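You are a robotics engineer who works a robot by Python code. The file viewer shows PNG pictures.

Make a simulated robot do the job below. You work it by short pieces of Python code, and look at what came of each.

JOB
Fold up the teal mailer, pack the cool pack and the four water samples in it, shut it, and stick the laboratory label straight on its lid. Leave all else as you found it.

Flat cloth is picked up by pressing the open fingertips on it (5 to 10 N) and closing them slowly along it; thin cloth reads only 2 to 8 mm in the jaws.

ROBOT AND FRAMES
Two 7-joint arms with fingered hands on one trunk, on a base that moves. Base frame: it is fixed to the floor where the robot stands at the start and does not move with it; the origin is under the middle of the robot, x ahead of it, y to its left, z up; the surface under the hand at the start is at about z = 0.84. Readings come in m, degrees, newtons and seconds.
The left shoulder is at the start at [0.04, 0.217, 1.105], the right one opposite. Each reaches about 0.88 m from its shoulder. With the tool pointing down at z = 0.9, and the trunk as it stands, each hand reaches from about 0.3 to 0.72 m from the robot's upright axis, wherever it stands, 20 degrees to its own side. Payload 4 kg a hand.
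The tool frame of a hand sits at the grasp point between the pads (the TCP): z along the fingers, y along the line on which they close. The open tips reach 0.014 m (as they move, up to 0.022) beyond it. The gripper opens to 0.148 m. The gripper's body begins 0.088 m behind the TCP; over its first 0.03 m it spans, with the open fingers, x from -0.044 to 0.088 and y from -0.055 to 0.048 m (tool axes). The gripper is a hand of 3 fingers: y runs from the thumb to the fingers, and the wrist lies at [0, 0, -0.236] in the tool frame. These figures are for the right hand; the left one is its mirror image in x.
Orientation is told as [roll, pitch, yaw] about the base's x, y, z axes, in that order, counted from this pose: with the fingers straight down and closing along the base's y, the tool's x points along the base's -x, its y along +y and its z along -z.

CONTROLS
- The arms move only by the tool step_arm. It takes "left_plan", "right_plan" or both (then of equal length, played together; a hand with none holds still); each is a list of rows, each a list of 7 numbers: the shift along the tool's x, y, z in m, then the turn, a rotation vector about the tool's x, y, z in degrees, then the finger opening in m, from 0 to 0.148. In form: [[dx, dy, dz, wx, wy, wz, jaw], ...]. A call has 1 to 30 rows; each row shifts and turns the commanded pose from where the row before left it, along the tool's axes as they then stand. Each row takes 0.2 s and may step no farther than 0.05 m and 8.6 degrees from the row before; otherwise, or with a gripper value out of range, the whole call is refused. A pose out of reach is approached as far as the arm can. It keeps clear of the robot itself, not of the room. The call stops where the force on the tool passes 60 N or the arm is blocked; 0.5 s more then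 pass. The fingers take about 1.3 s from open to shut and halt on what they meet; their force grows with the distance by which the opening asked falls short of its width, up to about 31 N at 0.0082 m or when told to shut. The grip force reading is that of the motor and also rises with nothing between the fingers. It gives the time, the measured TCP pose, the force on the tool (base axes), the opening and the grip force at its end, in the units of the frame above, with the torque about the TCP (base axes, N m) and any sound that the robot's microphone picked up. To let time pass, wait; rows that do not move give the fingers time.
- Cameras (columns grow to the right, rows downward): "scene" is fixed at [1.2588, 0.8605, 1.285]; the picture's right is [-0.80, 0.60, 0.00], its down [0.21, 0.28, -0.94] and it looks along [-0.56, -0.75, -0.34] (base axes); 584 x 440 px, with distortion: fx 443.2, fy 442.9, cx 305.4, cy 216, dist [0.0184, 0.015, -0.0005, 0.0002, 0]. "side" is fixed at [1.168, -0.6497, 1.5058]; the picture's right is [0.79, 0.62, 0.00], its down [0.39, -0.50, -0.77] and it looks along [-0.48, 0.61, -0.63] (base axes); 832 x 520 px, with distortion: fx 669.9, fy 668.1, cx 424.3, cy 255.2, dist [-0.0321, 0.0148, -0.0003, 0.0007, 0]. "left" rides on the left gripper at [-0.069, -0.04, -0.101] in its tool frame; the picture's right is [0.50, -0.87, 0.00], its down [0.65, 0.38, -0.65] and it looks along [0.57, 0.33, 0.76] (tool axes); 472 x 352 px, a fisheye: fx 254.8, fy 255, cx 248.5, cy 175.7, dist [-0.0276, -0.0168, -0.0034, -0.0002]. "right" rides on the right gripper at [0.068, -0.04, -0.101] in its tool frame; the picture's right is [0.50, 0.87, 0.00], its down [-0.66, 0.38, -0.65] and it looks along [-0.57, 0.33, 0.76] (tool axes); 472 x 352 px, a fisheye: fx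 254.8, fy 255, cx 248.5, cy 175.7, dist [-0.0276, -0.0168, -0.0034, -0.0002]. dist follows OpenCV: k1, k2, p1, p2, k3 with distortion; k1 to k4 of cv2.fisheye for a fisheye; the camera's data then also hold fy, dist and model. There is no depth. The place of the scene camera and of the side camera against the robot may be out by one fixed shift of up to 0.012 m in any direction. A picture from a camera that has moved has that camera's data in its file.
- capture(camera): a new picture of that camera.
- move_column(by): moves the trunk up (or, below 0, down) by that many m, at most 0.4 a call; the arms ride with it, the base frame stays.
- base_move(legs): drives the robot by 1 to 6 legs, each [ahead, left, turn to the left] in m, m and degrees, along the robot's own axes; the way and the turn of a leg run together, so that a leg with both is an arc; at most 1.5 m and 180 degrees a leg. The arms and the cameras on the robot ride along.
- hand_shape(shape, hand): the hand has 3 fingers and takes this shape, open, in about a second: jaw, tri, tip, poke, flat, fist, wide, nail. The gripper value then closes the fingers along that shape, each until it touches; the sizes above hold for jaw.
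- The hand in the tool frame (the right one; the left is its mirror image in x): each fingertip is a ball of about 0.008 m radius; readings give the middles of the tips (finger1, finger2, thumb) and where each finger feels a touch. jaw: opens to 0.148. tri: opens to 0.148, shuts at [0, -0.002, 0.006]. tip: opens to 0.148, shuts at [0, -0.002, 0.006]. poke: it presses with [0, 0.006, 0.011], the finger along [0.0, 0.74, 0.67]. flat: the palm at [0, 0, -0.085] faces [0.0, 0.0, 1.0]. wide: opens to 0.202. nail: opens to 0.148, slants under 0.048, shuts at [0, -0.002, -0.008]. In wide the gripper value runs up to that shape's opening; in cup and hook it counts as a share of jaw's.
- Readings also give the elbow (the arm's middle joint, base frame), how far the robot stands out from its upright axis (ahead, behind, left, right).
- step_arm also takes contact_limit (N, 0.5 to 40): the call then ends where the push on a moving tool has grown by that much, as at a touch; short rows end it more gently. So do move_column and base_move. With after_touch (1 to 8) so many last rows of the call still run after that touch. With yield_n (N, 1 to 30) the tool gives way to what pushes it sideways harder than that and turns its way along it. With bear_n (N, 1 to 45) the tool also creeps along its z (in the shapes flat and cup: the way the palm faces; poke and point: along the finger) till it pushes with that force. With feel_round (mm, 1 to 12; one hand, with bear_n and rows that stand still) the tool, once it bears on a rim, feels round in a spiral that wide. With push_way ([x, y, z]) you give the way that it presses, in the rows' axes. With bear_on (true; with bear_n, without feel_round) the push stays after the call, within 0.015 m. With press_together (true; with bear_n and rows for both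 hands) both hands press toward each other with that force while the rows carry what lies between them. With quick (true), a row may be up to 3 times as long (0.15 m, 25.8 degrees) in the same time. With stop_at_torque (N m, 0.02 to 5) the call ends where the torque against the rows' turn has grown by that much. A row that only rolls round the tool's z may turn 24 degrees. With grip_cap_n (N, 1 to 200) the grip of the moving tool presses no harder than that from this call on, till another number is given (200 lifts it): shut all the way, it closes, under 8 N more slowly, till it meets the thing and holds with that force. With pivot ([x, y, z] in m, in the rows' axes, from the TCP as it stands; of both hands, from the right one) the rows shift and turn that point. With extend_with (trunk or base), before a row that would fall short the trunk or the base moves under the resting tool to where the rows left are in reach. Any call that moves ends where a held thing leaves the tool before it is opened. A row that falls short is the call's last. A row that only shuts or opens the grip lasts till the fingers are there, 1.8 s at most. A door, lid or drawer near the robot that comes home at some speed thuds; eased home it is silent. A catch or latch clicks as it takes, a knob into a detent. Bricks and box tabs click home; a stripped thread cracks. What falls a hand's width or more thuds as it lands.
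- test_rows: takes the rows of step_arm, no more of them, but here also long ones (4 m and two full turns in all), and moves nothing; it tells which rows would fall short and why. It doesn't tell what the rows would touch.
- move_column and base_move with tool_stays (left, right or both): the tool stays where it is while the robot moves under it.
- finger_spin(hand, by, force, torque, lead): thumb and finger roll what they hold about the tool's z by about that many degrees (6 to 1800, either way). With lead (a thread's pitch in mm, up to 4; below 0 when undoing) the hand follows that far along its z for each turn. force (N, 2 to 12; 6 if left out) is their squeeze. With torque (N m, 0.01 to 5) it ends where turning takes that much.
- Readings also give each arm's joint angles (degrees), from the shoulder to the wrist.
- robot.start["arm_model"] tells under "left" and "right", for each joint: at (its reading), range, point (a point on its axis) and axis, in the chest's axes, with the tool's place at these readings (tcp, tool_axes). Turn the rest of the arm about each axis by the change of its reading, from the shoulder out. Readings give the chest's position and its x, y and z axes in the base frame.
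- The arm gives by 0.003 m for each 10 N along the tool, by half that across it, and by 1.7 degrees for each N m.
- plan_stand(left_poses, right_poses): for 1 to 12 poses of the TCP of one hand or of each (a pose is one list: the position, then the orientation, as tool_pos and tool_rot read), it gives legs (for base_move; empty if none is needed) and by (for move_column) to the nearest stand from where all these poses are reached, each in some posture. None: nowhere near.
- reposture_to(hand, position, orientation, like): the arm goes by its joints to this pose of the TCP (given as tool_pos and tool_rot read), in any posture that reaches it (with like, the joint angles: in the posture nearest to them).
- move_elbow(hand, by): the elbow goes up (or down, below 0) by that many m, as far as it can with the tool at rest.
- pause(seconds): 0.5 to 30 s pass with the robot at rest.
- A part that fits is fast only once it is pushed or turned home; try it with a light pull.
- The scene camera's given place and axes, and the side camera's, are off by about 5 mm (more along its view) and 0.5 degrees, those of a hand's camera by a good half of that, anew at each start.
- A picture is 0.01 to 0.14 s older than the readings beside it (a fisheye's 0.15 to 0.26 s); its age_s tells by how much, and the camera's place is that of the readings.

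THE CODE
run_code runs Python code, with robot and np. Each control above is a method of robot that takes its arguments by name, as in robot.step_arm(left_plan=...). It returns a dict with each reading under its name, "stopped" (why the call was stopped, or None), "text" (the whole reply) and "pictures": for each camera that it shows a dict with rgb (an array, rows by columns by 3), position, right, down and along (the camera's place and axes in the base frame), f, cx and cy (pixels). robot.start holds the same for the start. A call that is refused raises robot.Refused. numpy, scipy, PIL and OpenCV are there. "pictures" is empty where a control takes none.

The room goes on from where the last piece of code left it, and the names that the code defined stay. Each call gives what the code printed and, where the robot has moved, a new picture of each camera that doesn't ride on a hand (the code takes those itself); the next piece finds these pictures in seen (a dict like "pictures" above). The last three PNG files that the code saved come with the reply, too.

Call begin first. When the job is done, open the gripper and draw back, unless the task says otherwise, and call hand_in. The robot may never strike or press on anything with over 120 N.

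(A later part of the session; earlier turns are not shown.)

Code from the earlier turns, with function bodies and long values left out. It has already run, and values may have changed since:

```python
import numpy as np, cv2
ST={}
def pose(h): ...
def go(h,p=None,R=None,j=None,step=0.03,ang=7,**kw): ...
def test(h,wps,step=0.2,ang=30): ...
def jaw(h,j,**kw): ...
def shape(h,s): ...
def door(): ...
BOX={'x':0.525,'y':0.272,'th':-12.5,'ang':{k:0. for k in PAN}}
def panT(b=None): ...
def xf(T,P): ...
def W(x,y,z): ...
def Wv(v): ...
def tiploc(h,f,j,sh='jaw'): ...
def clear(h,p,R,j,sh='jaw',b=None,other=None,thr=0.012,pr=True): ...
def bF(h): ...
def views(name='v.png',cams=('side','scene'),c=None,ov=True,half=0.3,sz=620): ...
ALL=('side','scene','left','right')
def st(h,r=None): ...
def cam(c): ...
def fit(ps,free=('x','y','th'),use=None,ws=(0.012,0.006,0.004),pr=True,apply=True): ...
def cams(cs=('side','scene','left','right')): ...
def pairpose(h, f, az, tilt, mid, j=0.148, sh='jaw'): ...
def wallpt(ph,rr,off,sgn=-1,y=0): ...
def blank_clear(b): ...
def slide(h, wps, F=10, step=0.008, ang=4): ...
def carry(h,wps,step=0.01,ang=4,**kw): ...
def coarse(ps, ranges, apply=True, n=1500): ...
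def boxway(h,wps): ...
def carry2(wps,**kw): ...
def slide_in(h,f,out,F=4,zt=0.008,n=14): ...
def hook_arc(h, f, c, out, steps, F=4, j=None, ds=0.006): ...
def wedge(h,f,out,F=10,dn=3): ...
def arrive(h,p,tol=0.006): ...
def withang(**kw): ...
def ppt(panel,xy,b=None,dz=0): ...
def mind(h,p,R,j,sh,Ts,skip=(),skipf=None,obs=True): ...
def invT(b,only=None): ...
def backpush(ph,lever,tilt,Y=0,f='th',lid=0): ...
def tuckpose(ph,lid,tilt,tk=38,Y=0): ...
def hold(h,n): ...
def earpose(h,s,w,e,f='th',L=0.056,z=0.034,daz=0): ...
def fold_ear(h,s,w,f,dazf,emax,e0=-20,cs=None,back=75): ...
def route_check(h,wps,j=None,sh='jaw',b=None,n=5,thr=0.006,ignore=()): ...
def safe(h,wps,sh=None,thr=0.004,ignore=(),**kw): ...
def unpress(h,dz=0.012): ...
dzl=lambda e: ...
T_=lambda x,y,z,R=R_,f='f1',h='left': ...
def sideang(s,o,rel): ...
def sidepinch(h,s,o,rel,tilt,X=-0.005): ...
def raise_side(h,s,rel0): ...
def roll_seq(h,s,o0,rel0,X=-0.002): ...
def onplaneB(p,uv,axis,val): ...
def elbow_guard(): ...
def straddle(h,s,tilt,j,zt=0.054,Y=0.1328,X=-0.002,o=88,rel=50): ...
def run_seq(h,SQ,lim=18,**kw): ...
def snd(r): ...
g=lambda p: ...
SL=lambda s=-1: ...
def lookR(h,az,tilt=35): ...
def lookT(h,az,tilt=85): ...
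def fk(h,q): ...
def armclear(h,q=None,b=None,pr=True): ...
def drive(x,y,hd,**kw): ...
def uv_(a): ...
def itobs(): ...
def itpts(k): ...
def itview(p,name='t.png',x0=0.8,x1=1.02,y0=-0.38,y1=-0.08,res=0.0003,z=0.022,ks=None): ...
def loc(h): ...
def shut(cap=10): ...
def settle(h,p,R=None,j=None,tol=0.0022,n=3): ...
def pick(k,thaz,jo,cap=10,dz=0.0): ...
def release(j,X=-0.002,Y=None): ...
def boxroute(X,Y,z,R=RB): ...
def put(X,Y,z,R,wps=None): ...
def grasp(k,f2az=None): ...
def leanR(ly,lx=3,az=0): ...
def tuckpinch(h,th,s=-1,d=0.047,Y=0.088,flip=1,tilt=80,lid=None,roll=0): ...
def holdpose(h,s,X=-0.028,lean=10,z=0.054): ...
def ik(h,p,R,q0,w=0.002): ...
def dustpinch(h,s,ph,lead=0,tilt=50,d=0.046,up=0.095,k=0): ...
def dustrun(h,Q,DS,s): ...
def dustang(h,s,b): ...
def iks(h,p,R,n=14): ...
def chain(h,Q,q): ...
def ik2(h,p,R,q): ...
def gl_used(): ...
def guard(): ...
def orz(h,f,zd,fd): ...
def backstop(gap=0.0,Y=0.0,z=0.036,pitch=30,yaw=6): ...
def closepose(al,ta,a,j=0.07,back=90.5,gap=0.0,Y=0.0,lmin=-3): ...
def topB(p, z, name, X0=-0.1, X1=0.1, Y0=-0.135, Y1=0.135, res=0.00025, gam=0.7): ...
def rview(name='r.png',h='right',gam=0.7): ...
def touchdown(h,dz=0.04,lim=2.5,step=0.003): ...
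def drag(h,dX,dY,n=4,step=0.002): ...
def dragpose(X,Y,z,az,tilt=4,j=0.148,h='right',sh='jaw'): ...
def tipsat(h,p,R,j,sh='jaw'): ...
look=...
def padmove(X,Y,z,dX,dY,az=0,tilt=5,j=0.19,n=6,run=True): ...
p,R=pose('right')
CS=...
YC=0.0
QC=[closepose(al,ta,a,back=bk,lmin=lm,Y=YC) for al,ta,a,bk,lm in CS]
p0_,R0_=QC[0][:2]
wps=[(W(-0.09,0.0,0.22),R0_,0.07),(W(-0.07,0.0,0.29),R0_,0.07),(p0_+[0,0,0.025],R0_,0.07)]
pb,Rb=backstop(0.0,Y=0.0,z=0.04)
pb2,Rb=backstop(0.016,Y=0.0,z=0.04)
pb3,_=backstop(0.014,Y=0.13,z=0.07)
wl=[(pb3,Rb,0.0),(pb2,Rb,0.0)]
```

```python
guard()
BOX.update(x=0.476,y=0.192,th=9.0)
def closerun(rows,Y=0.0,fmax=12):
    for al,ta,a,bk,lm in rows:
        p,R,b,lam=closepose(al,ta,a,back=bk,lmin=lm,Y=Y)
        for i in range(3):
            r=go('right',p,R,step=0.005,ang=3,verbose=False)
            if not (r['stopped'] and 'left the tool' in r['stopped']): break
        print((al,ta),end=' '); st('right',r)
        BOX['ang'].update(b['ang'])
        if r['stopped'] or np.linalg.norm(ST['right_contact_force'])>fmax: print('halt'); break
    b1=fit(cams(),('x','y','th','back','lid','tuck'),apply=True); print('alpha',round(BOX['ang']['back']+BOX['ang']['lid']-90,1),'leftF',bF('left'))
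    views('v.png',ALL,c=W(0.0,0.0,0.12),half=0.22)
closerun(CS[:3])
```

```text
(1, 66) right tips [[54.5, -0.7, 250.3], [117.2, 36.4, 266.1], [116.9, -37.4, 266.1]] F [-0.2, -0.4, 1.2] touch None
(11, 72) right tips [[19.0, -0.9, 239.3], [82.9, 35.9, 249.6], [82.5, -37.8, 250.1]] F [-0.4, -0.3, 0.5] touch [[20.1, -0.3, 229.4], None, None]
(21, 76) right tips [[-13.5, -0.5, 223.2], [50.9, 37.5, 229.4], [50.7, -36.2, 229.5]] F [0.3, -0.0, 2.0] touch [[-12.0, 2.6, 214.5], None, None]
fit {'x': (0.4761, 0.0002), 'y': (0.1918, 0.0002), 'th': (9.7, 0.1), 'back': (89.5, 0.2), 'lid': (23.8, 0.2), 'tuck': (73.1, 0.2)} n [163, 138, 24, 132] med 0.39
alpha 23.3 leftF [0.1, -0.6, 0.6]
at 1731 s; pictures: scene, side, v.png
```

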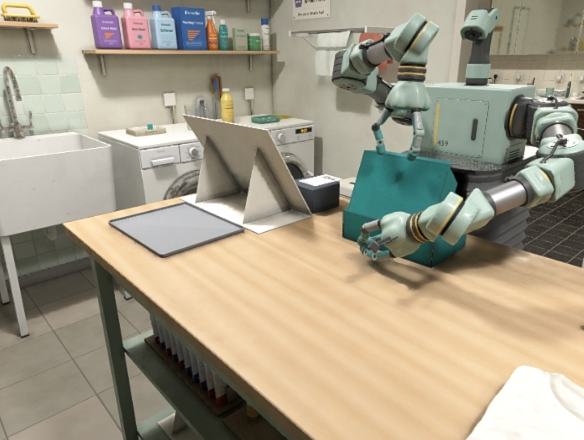

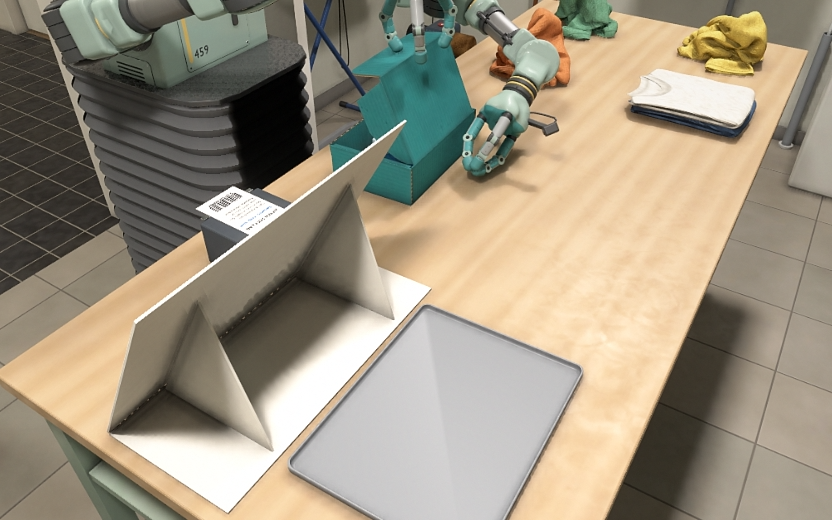

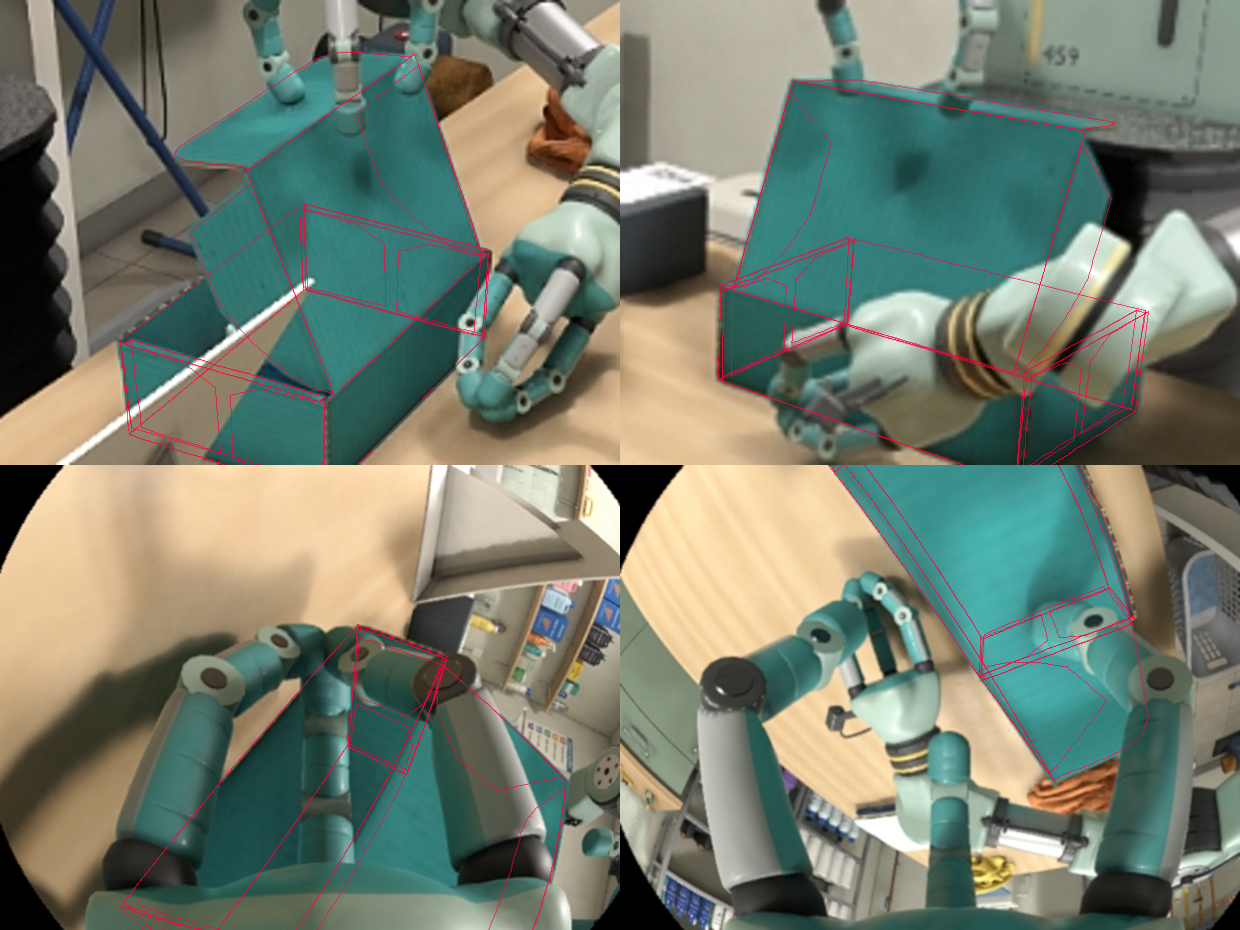

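```python
BOX.update(x=0.476,y=0.192,th=9.3)
closerun(CS[3:5])
```

```text
(31, 79) right tips [[-38.5, 1.0, 202.4], [26.0, 38.3, 204.9], [25.9, -35.5, 205.2]] F [-1.4, 0.2, 2.4] touch [[-40.0, 2.0, 192.7], None, None]
(41, 84) right tips [[-57.1, -0.9, 176.6], [7.1, 35.7, 176.1], [6.1, -38.0, 176.0]] F [-0.6, -0.4, 1.9] touch [[-58.1, -0.2, 168.0], None, None]
fit {'x': (0.4764, 0.0002), 'y': (0.1917, 0.0002), 'th': (9.7, 0.1), 'back': (91.1, 0.2), 'lid': (43.1, 0.3), 'tuck': (79.4, 0.4)} n [146, 147, 9, 89] med 0.42
alpha 44.2 leftF [-0.1, -0.5, 0.0]
at 1742 s; pictures: scene, side, v.png
```

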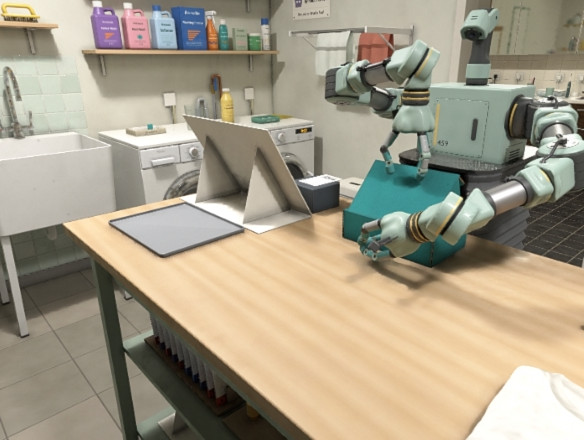

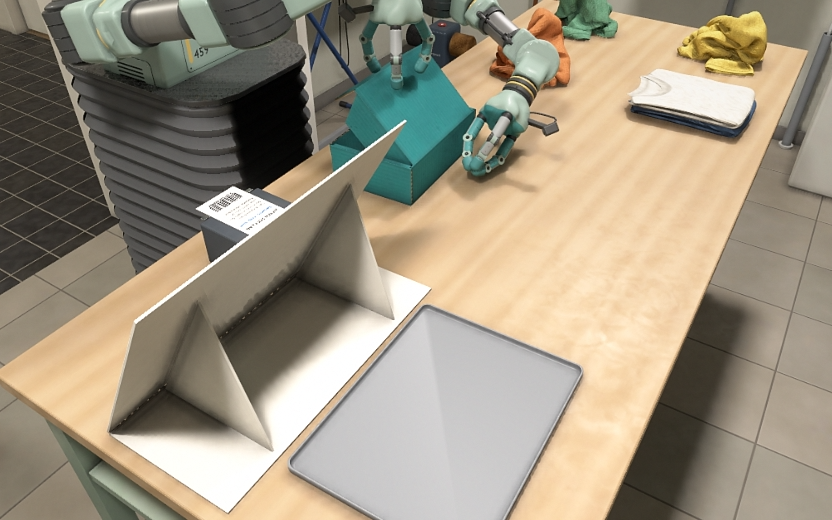

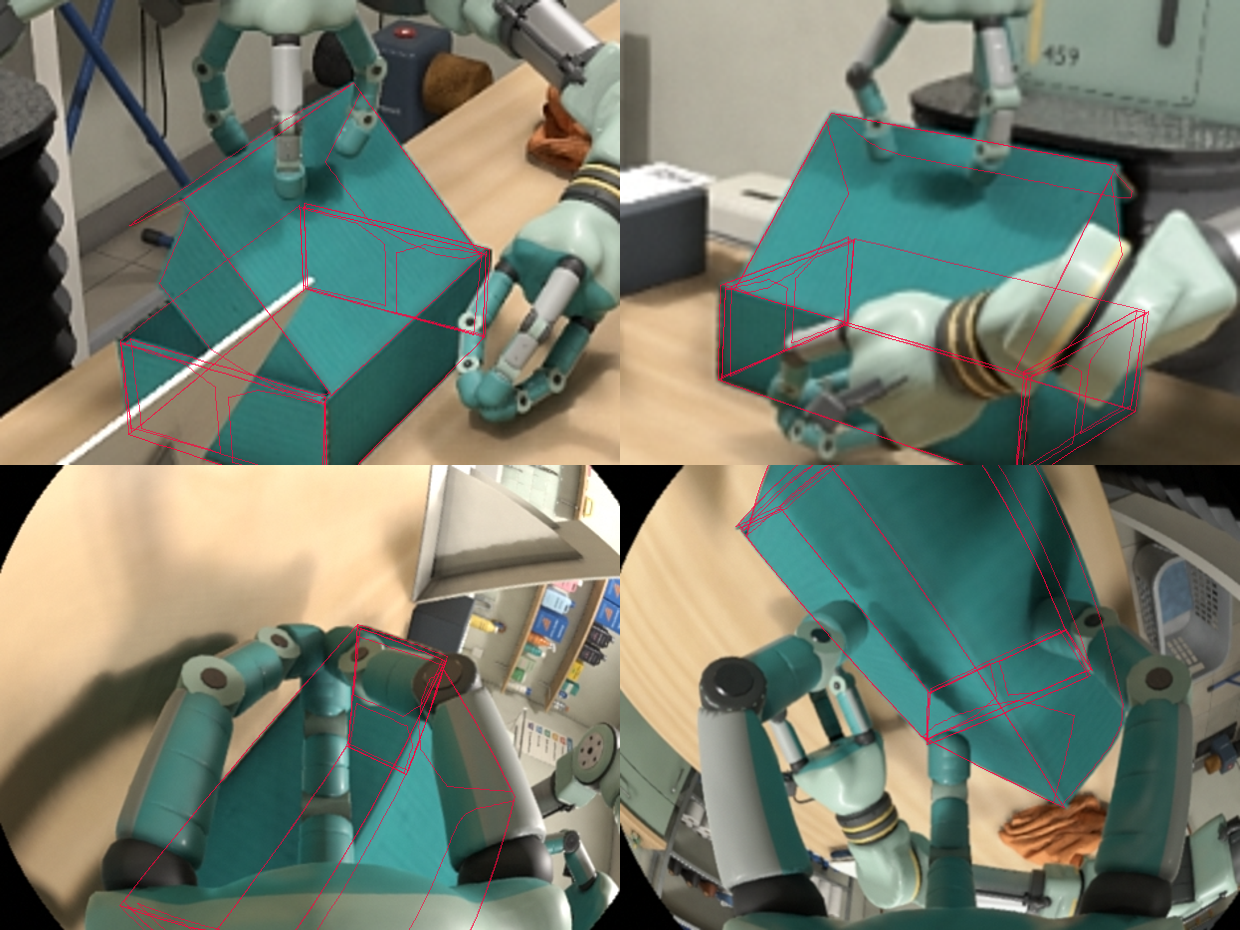

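```python
pb,Rb=backstop(0.0,Y=0.0,z=0.04)
clear('left',pb,Rb,0.0,thr=0.015)
r=go('left',pb,Rb,step=0.002,verbose=False,contact_limit=1.8); st('left',r); clear('left',*pose('left'),0.0,thr=0.015)
b1=fit(cams(),('x','y','th','back','lid','tuck'),apply=False)
views('v.png',ALL,c=W(0.06,0.0,0.07),half=0.15)
```

```text
clear back:-1(f2p) lid:3(f2p) dustL:14(palm)
left tips [[126.1, -3.7, 32.1], [117.5, -6.3, 36.1], [126.4, -7.7, 41.6]] F [-0.2, 0.4, 0.3] touch None
  clear back:-4(f2p) lid:0(f2p) sideL:14(palm) spL:14(palm) inL:14(palm) dustL:11(palm)
fit {'x': (0.4765, 0.0002), 'y': (0.1917, 0.0001), 'th': (9.5, 0.1), 'back': (91.3, 0.2), 'lid': (42.9, 0.3), 'tuck': (79.7, 0.5)} n [139, 153, 19, 78] med 0.4
at 1750 s; pictures: scene, side, v.png
```

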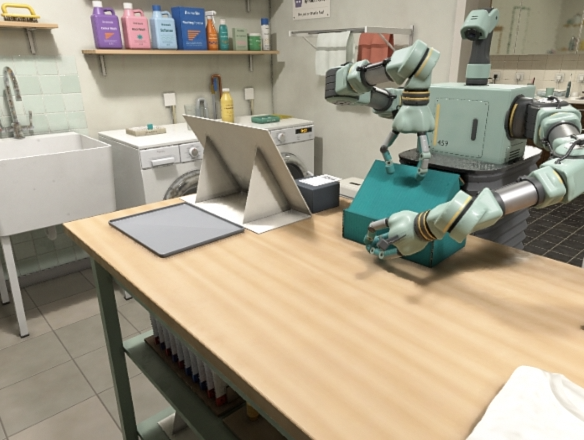

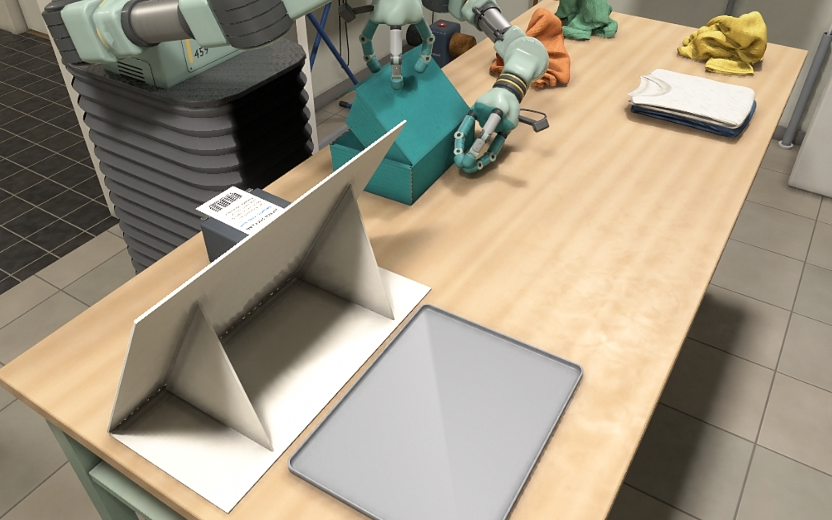

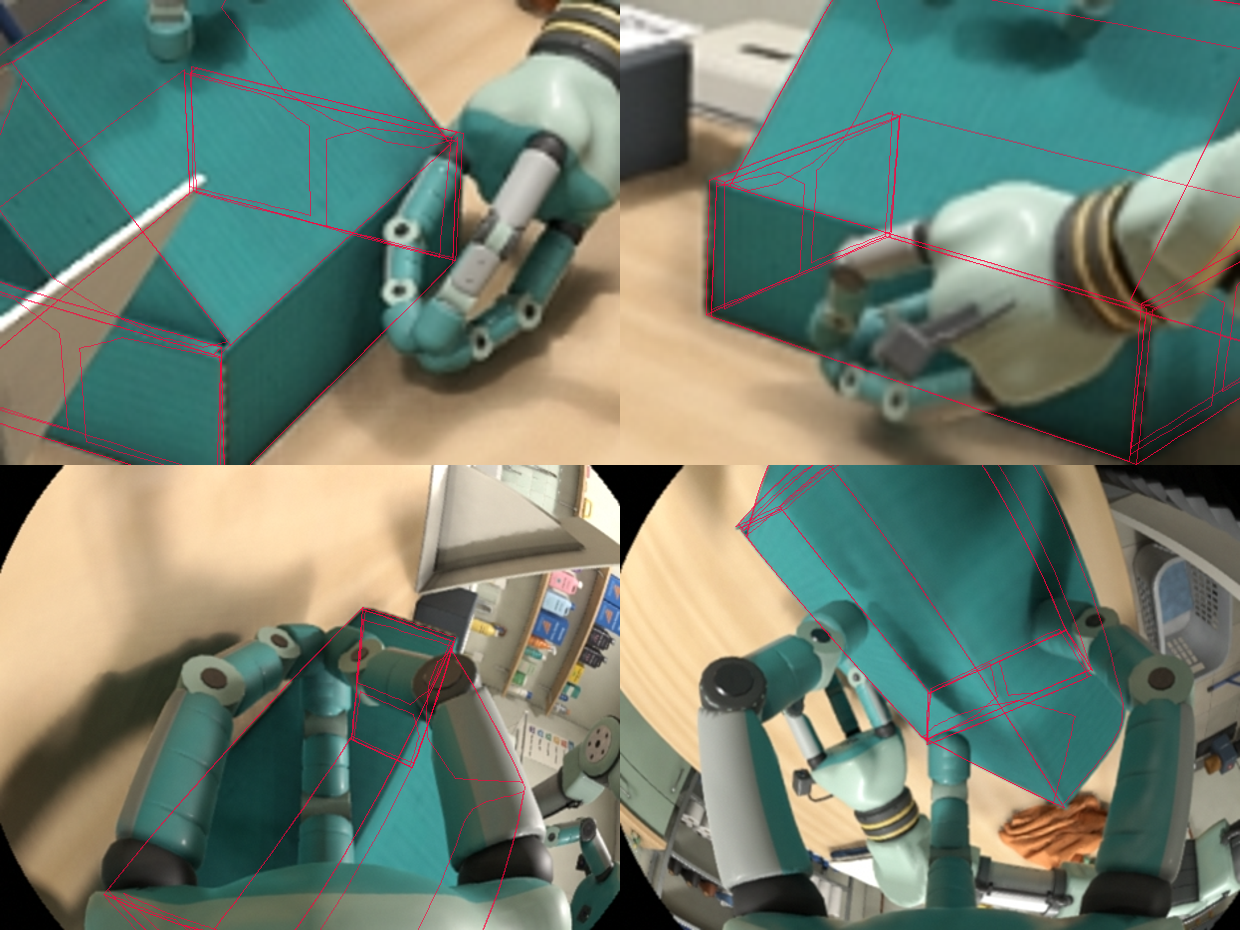

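```python
p,R=pose('left')
r=go('left',p+Wv([0,-0.018,0]),Rb,step=0.004,verbose=False,contact_limit=2); st('left',r)
for i in range(5):
    if r.get('left_touch') and any(t is not None for t in r['left_touch']): break
    p,R=pose('left'); r=go('left',p+Wv([-0.0022,0,0]),Rb,step=0.001,verbose=False); st('left',r)
b1=fit(cams(),('x','y','th','back','lid','tuck'),apply=True)
```

```text
left tips [[127.4, -21.3, 32.0], [118.9, -23.7, 36.2], [127.9, -25.2, 41.6]] F [0.2, 0.2, -0.3] touch None
left tips [[126.1, -21.0, 32.2], [117.5, -23.5, 36.2], [126.4, -24.9, 41.7]] F [0.5, -0.3, 0.5] touch [None, [79.4, 19.8, 61.7], None]
fit {'x': (0.4766, 0.0002), 'y': (0.1916, 0.0002), 'th': (9.6, 0.1), 'back': (91.4, 0.3), 'lid': (42.7, 0.3), 'tuck': (80.1, 0.5)} n [126, 139, 6, 83] med 0.43
at 1757 s; pictures: scene, side
```

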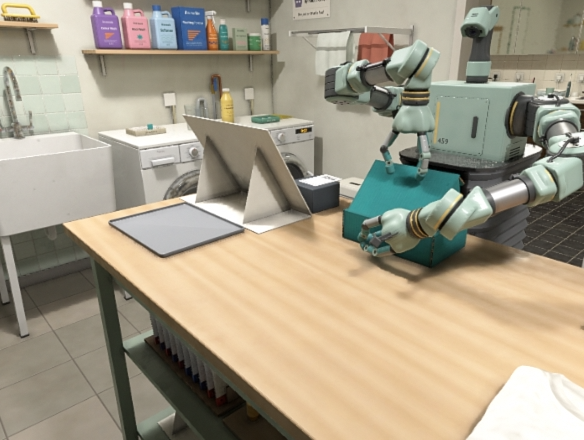

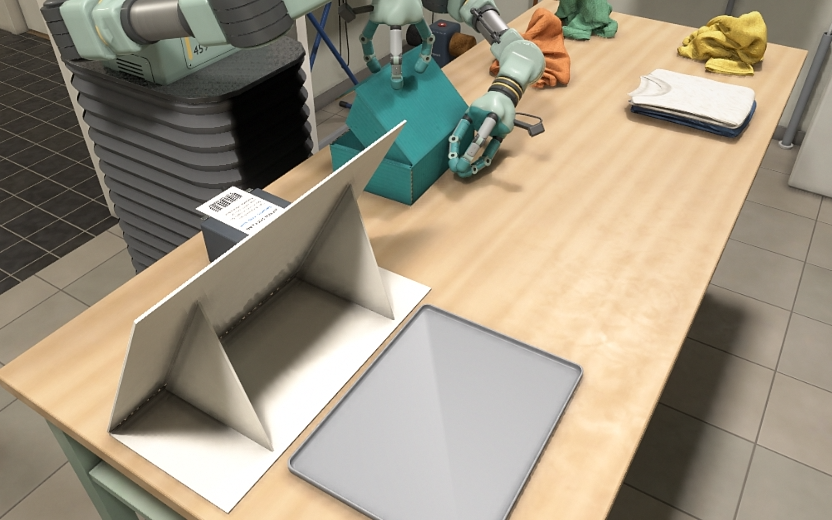

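```python
BOX.update(x=0.4762,y=0.1918,th=9.4)
closerun(((47,90,0.037,91,0),(51,97,0.039,91,0),(55,104,0.041,91,0)))
```

```text
(47, 90) right tips [[-67.9, -0.3, 158.9], [-2.0, 37.0, 162.4], [-2.5, -36.8, 162.9]] F [-1.8, -0.6, 2.7] touch [[-65.7, 0.5, 153.2], None, None]
(51, 97) right tips [[-72.8, -1.7, 140.9], [-8.7, 35.7, 153.6], [-9.1, -38.1, 153.8]] F [-3.3, -0.4, 2.2] touch [[-68.7, -1.6, 136.7], None, None]
(55, 104) right tips [[-73.5, -1.5, 130.2], [-10.8, 36.8, 149.4], [-11.0, -37.0, 150.0]] F [-5.4, 0.2, 3.1] touch [[-66.5, -1.3, 127.8], None, None]
fit {'x': (0.4767, 0.0002), 'y': (0.1916, 0.0002), 'th': (9.7, 0.1), 'back': (91.4, 0.2), 'lid': (58.2, 0.3), 'tuck': (106.4, 1.7)} n [134, 127, 6, 64] med 0.28
alpha 59.7 leftF [2.8, 1.0, -0.8]
at 1768 s; pictures: scene, side, v.png
```

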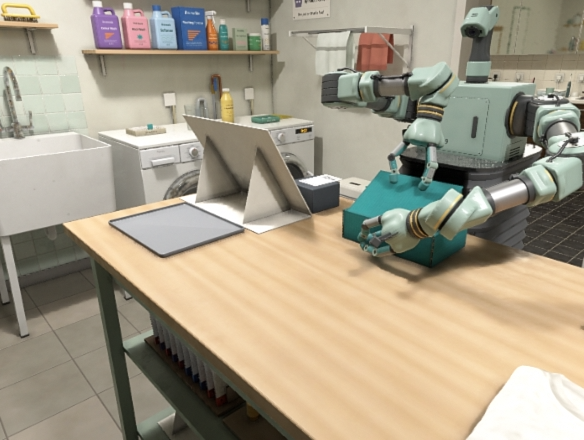

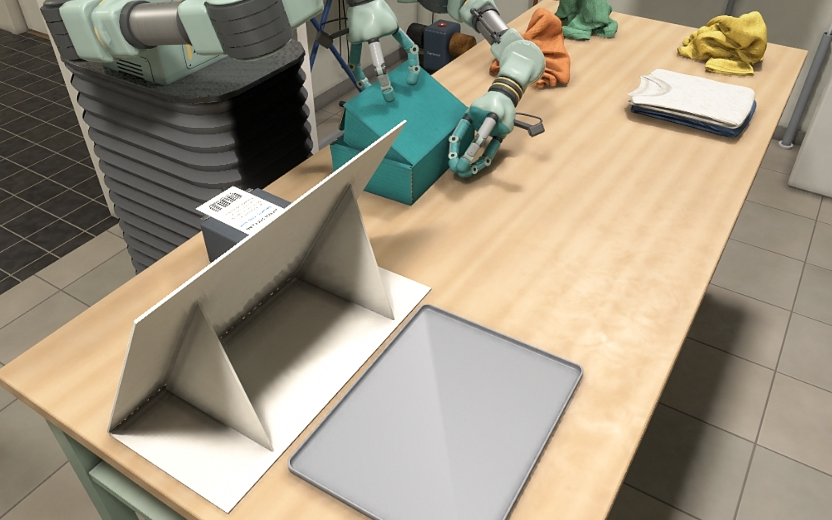

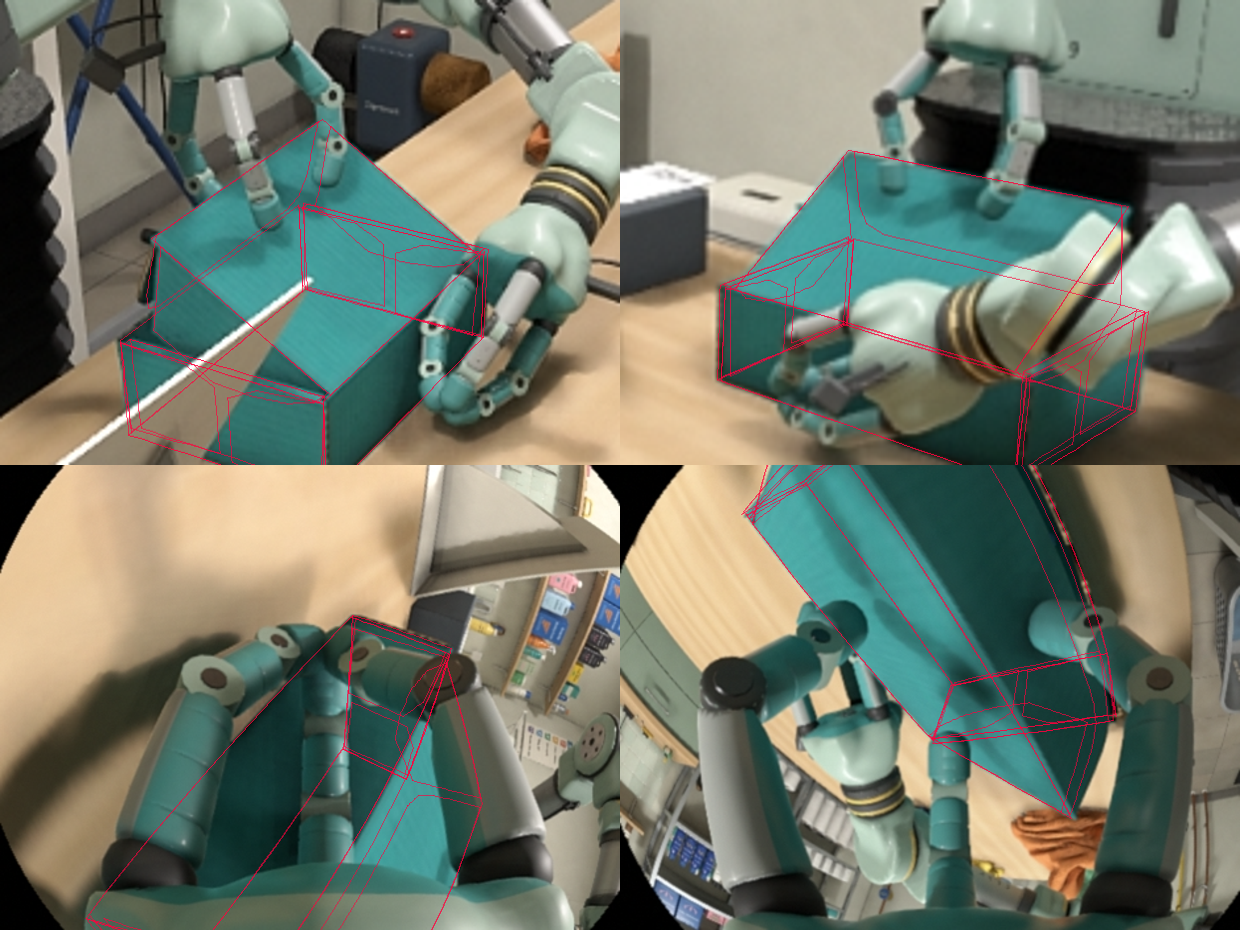

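```python
closerun(((60.5,103,0.027,91.4,0),(62,106,0.027,91.4,0)))
pr=rview()
```

```text
(60.5, 103) right tips [[-75.4, 0.4, 124.4], [-8.8, 36.2, 132.3], [-9.5, -37.6, 132.7]] F [-4.1, -0.8, 3.0] touch [[-69.4, -0.7, 122.4], [-10.9, 38.0, 122.5], None]
(62, 106) right tips [[-73.3, 0.9, 122.6], [-8.1, 38.6, 131.5], [-8.3, -35.1, 131.4]] F [-5.0, -1.6, 3.1] touch [[-67.7, 0.9, 121.7], [-10.3, 40.8, 122.6], None]
fit {'x': (0.4766, 0.0002), 'y': (0.1914, 0.0002), 'th': (9.6, 0.1), 'back': (90.7, 0.2), 'lid': (61.5, 0.3), 'tuck': (107.6, 1.8)} n [130, 127, 5, 71] med 0.36
alpha 62.2 leftF [3.0, 0.1, 1.0]
at 1779 s; pictures: scene, side, v.png, r.png
```

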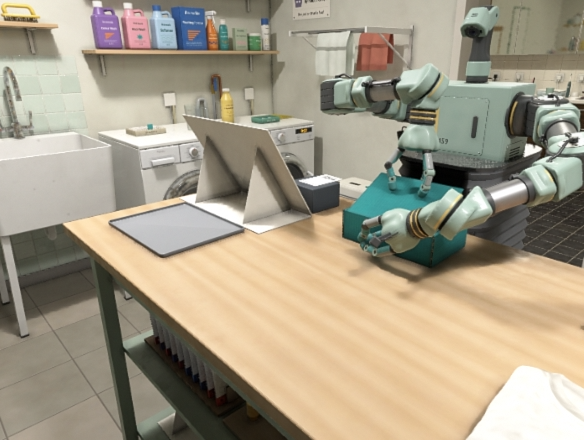

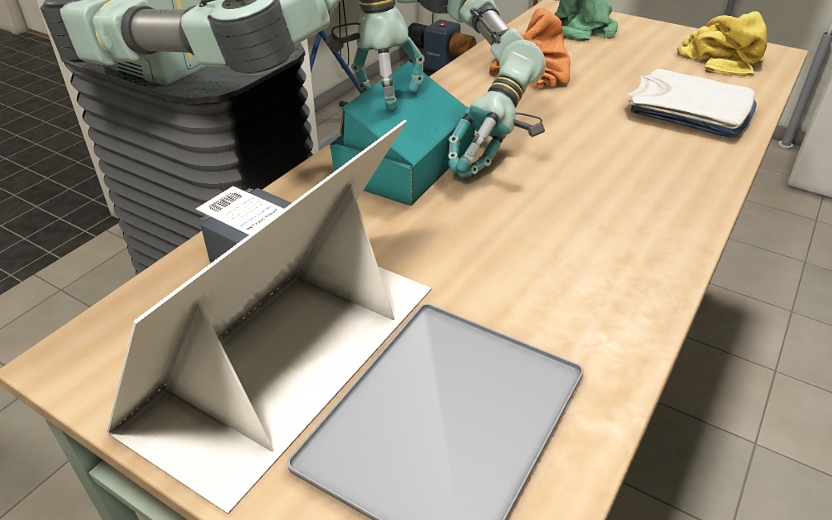

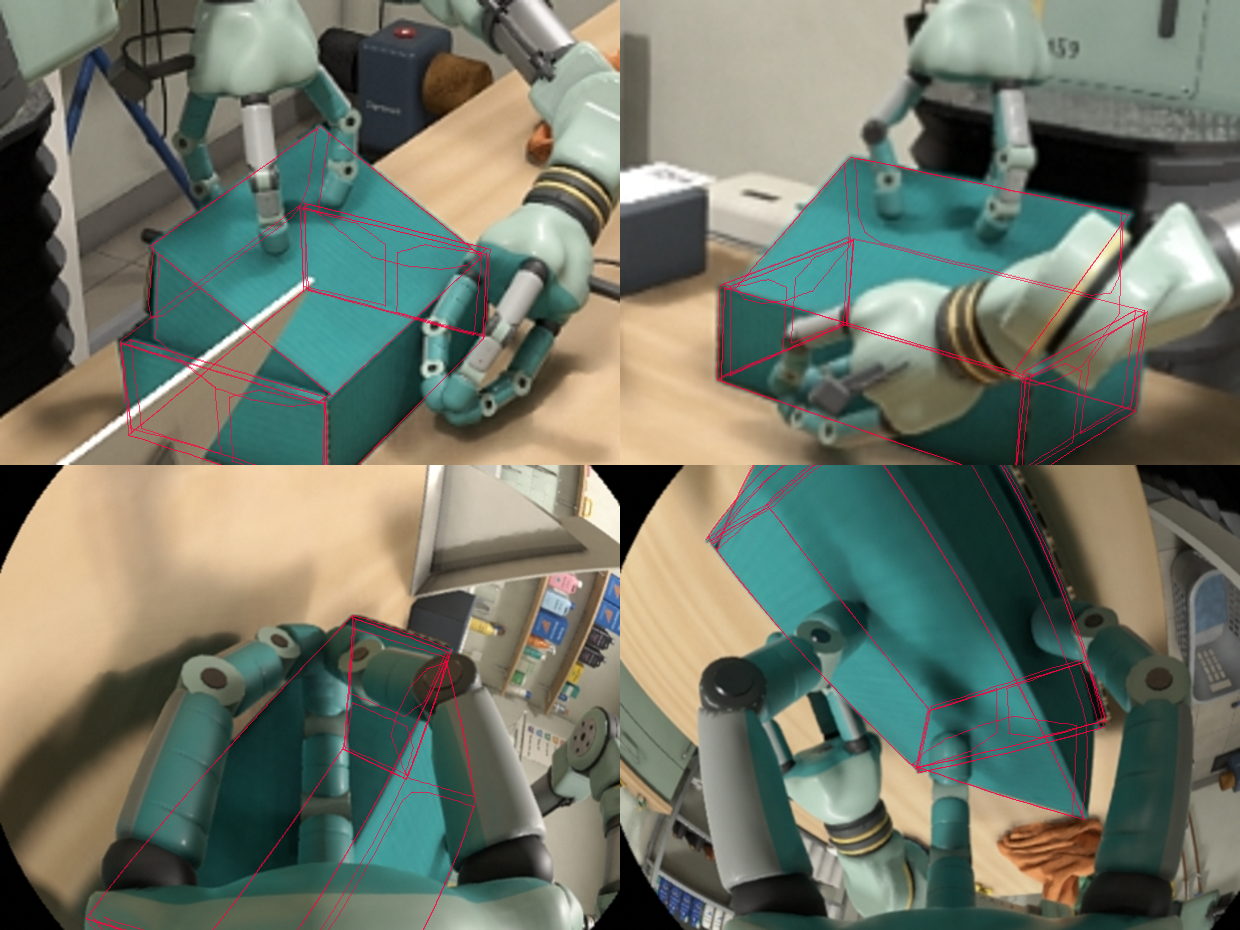

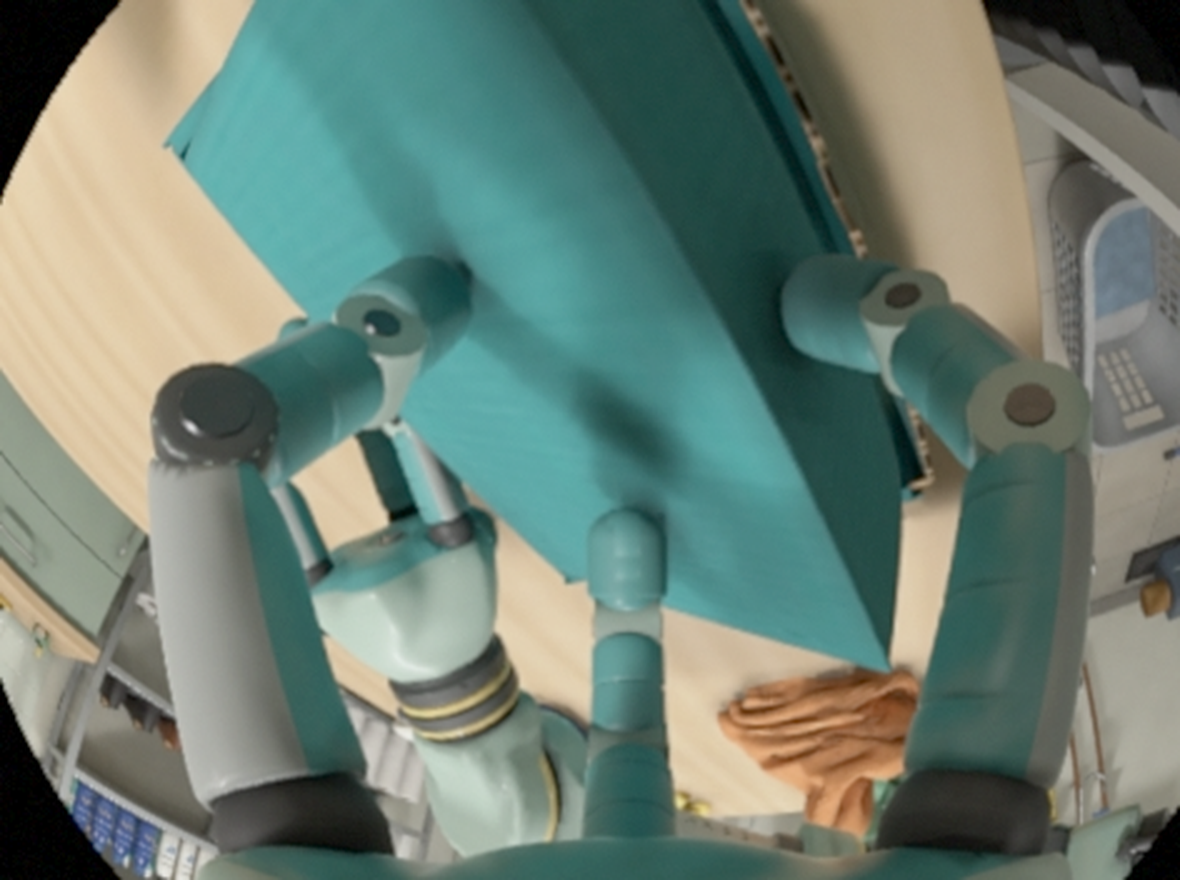

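```python
closerun(((65,107,0.027,91,0),(68,106.5,0.027,91,0),(72,104,0.027,91,0)),fmax=10)
pr=rview()
```

```text
(65, 107) right tips [[-75.4, -0.6, 115.0], [-12.1, 37.2, 127.7], [-11.8, -38.1, 127.7]] F [-3.9, -0.3, 2.3] touch [[-69.2, -0.2, 114.3], [-13.8, 38.9, 118.4], None]
(68, 106.5) right tips [[-77.4, 0.5, 105.2], [-14.5, 37.3, 122.0], [-14.6, -35.9, 121.2]] F [-5.5, -0.3, 3.5] touch [[-72.1, 1.3, 103.9], [-16.7, 40.3, 111.8], None]
(72, 104) right tips [[-79.3, 1.1, 94.1], [-17.3, 38.9, 114.3], [-17.7, -36.4, 114.3]] F [-3.8, -0.6, 0.9] touch [[-72.7, 1.1, 94.4], [-18.0, 41.1, 104.3], None]
fit {'x': (0.4767, 0.0002), 'y': (0.192, 0.0002), 'th': (9.7, 0.1), 'back': (90.6, 0.3), 'lid': (71.7, 0.3), 'tuck': (102.1, 1.8)} n [133, 123, 6, 70] med 0.39
alpha 72.3 leftF [3.1, 0.2, 0.0]
at 1790 s; pictures: scene, side, v.png, r.png
```

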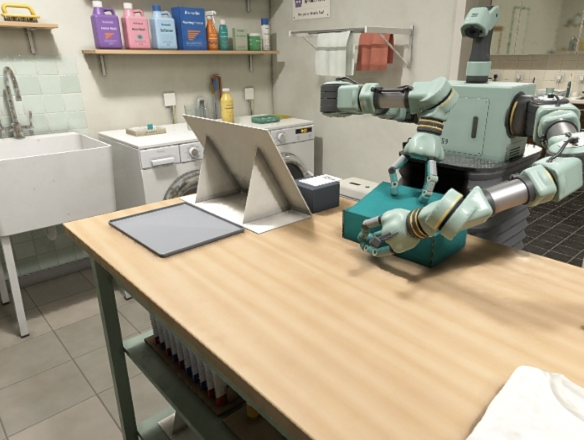

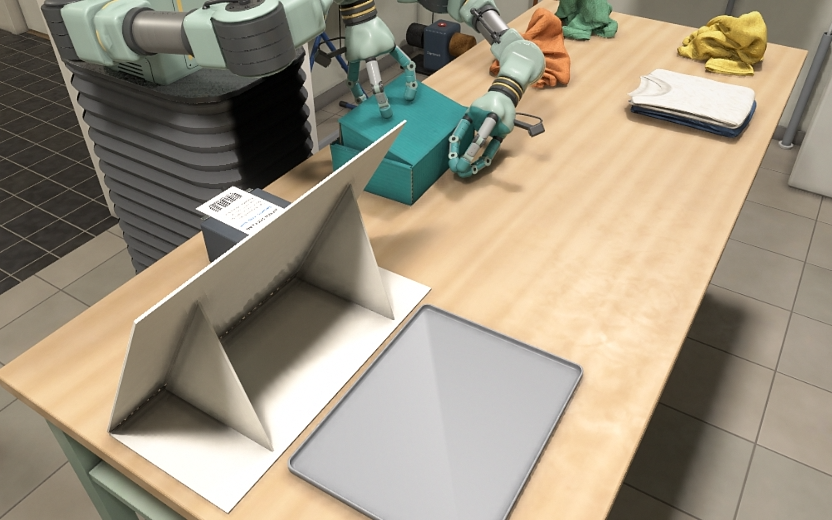

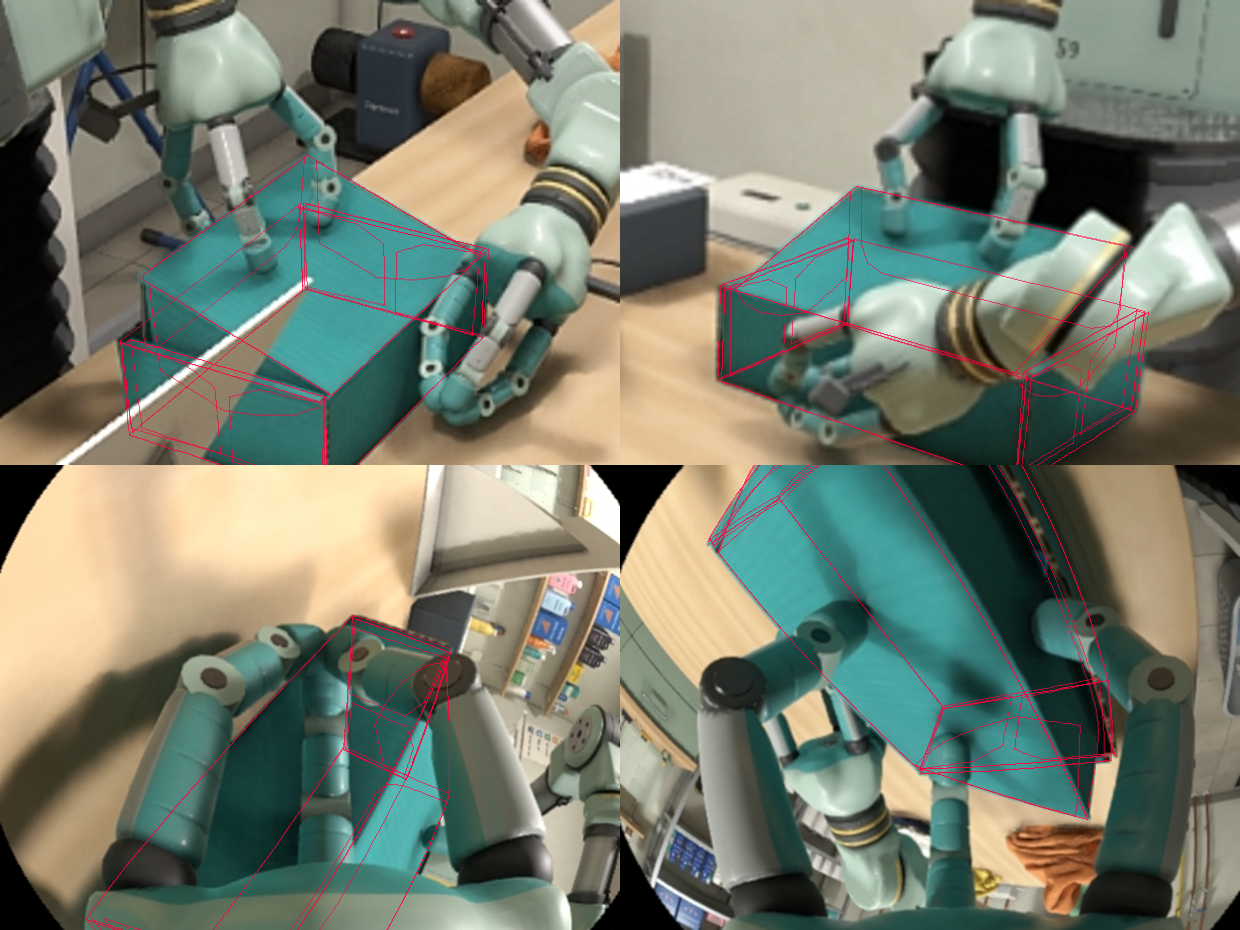

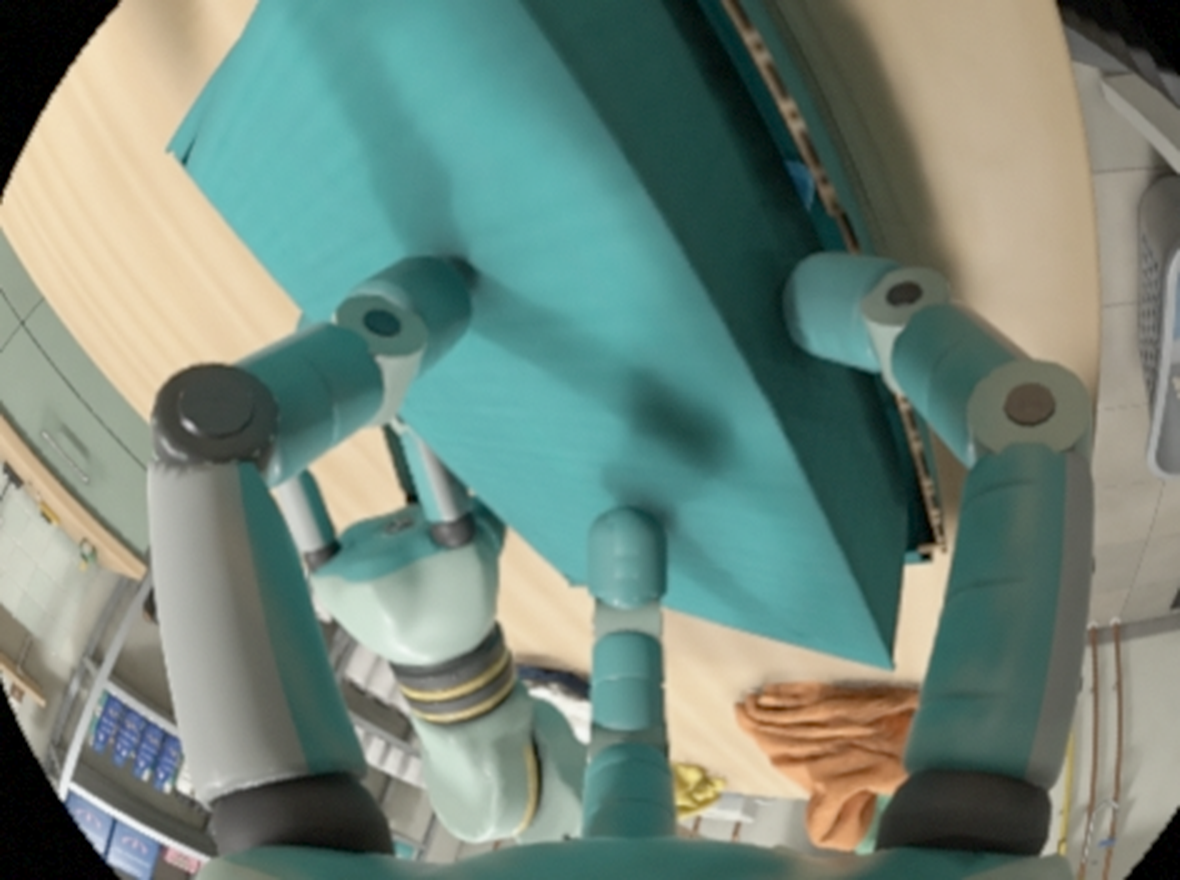

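```python
def lidpose(al,bb,lam,back=90.7,j=0.07,Y=0.0):
    b=withang(back=back,lid=al-(back-90)); T=panT(b); ar=np.radians(al); m=Wv([np.cos(ar),0,np.sin(ar)])
    P2=xf(T['lid'],[0.306-bb,Y,0])[0]+0.0098*m
    l=np.radians(lam); R=orz('right','f1',Wv([np.sin(l),0,-np.cos(l)]),Wv([-1,0,0]))
    mid=(np.array(tiploc('right','f2',j))+np.array(tiploc('right','th',j)))/2
    return P2-R@mid,R,b
BOX.update(x=0.4764,y=0.1918,th=9.5)
for al,bb,lam in ((73,0.042,16),(74,0.034,9),(79,0.033,6),(84,0.033,3)):
    p,R,b=lidpose(al,bb,lam)
    for i in range(3):
        r=go('right',p,R,step=0.004,ang=2,verbose=False)
        if not (r['stopped'] and 'left the tool' in r['stopped']): break
    print(al,end=' '); st('right',r); BOX['ang'].update(b['ang'])
    if r['stopped'] or np.linalg.norm(ST['right_contact_force'])>12: print('halt'); break
BOX['ang']['tuck']=95
b1=fit(cams(),('x','y','th','back','lid','front'),apply=True); print(bF('left'))
views('v.png',ALL,c=W(0.0,0.0,0.07),half=0.18)
```

```text
73 right tips [[-81.8, -0.3, 99.5], [-22.5, 35.2, 117.2], [-23.7, -37.6, 116.9]] F [0.3, -0.1, 1.4] touch [[-75.2, -1.3, 98.7], [-24.4, 39.1, 107.3], None]
74 right tips [[-99.3, -0.1, 106.0], [-35.4, 36.4, 115.7], [-35.2, -36.9, 115.6]] F [1.2, 0.8, 2.4] touch [None, [-37.8, 40.5, 106.6], None]
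79 right tips [[-103.1, 0.3, 102.0], [-38.8, 37.4, 108.9], [-38.7, -36.5, 108.5]] F [0.5, -0.6, 1.8] touch [None, [-41.4, 40.7, 98.9], None]
84 right tips [[-105.2, 1.4, 92.7], [-40.1, 39.6, 96.3], [-40.5, -35.5, 96.0]] F [1.4, -0.7, 1.6] touch [None, [-43.1, 42.3, 86.7], None]
fit {'x': (0.4759, 0.0002), 'y': (0.1919, 0.0002), 'th': (9.7, 0.1), 'back': (90.8, 0.3), 'lid': (83.9, 0.3), 'front': (85.4, 0.6)} n [151, 149, 9, 41] med 0.36
[0.1, 0.3, -0.9]
at 1802 s; pictures: scene, side, v.png
```

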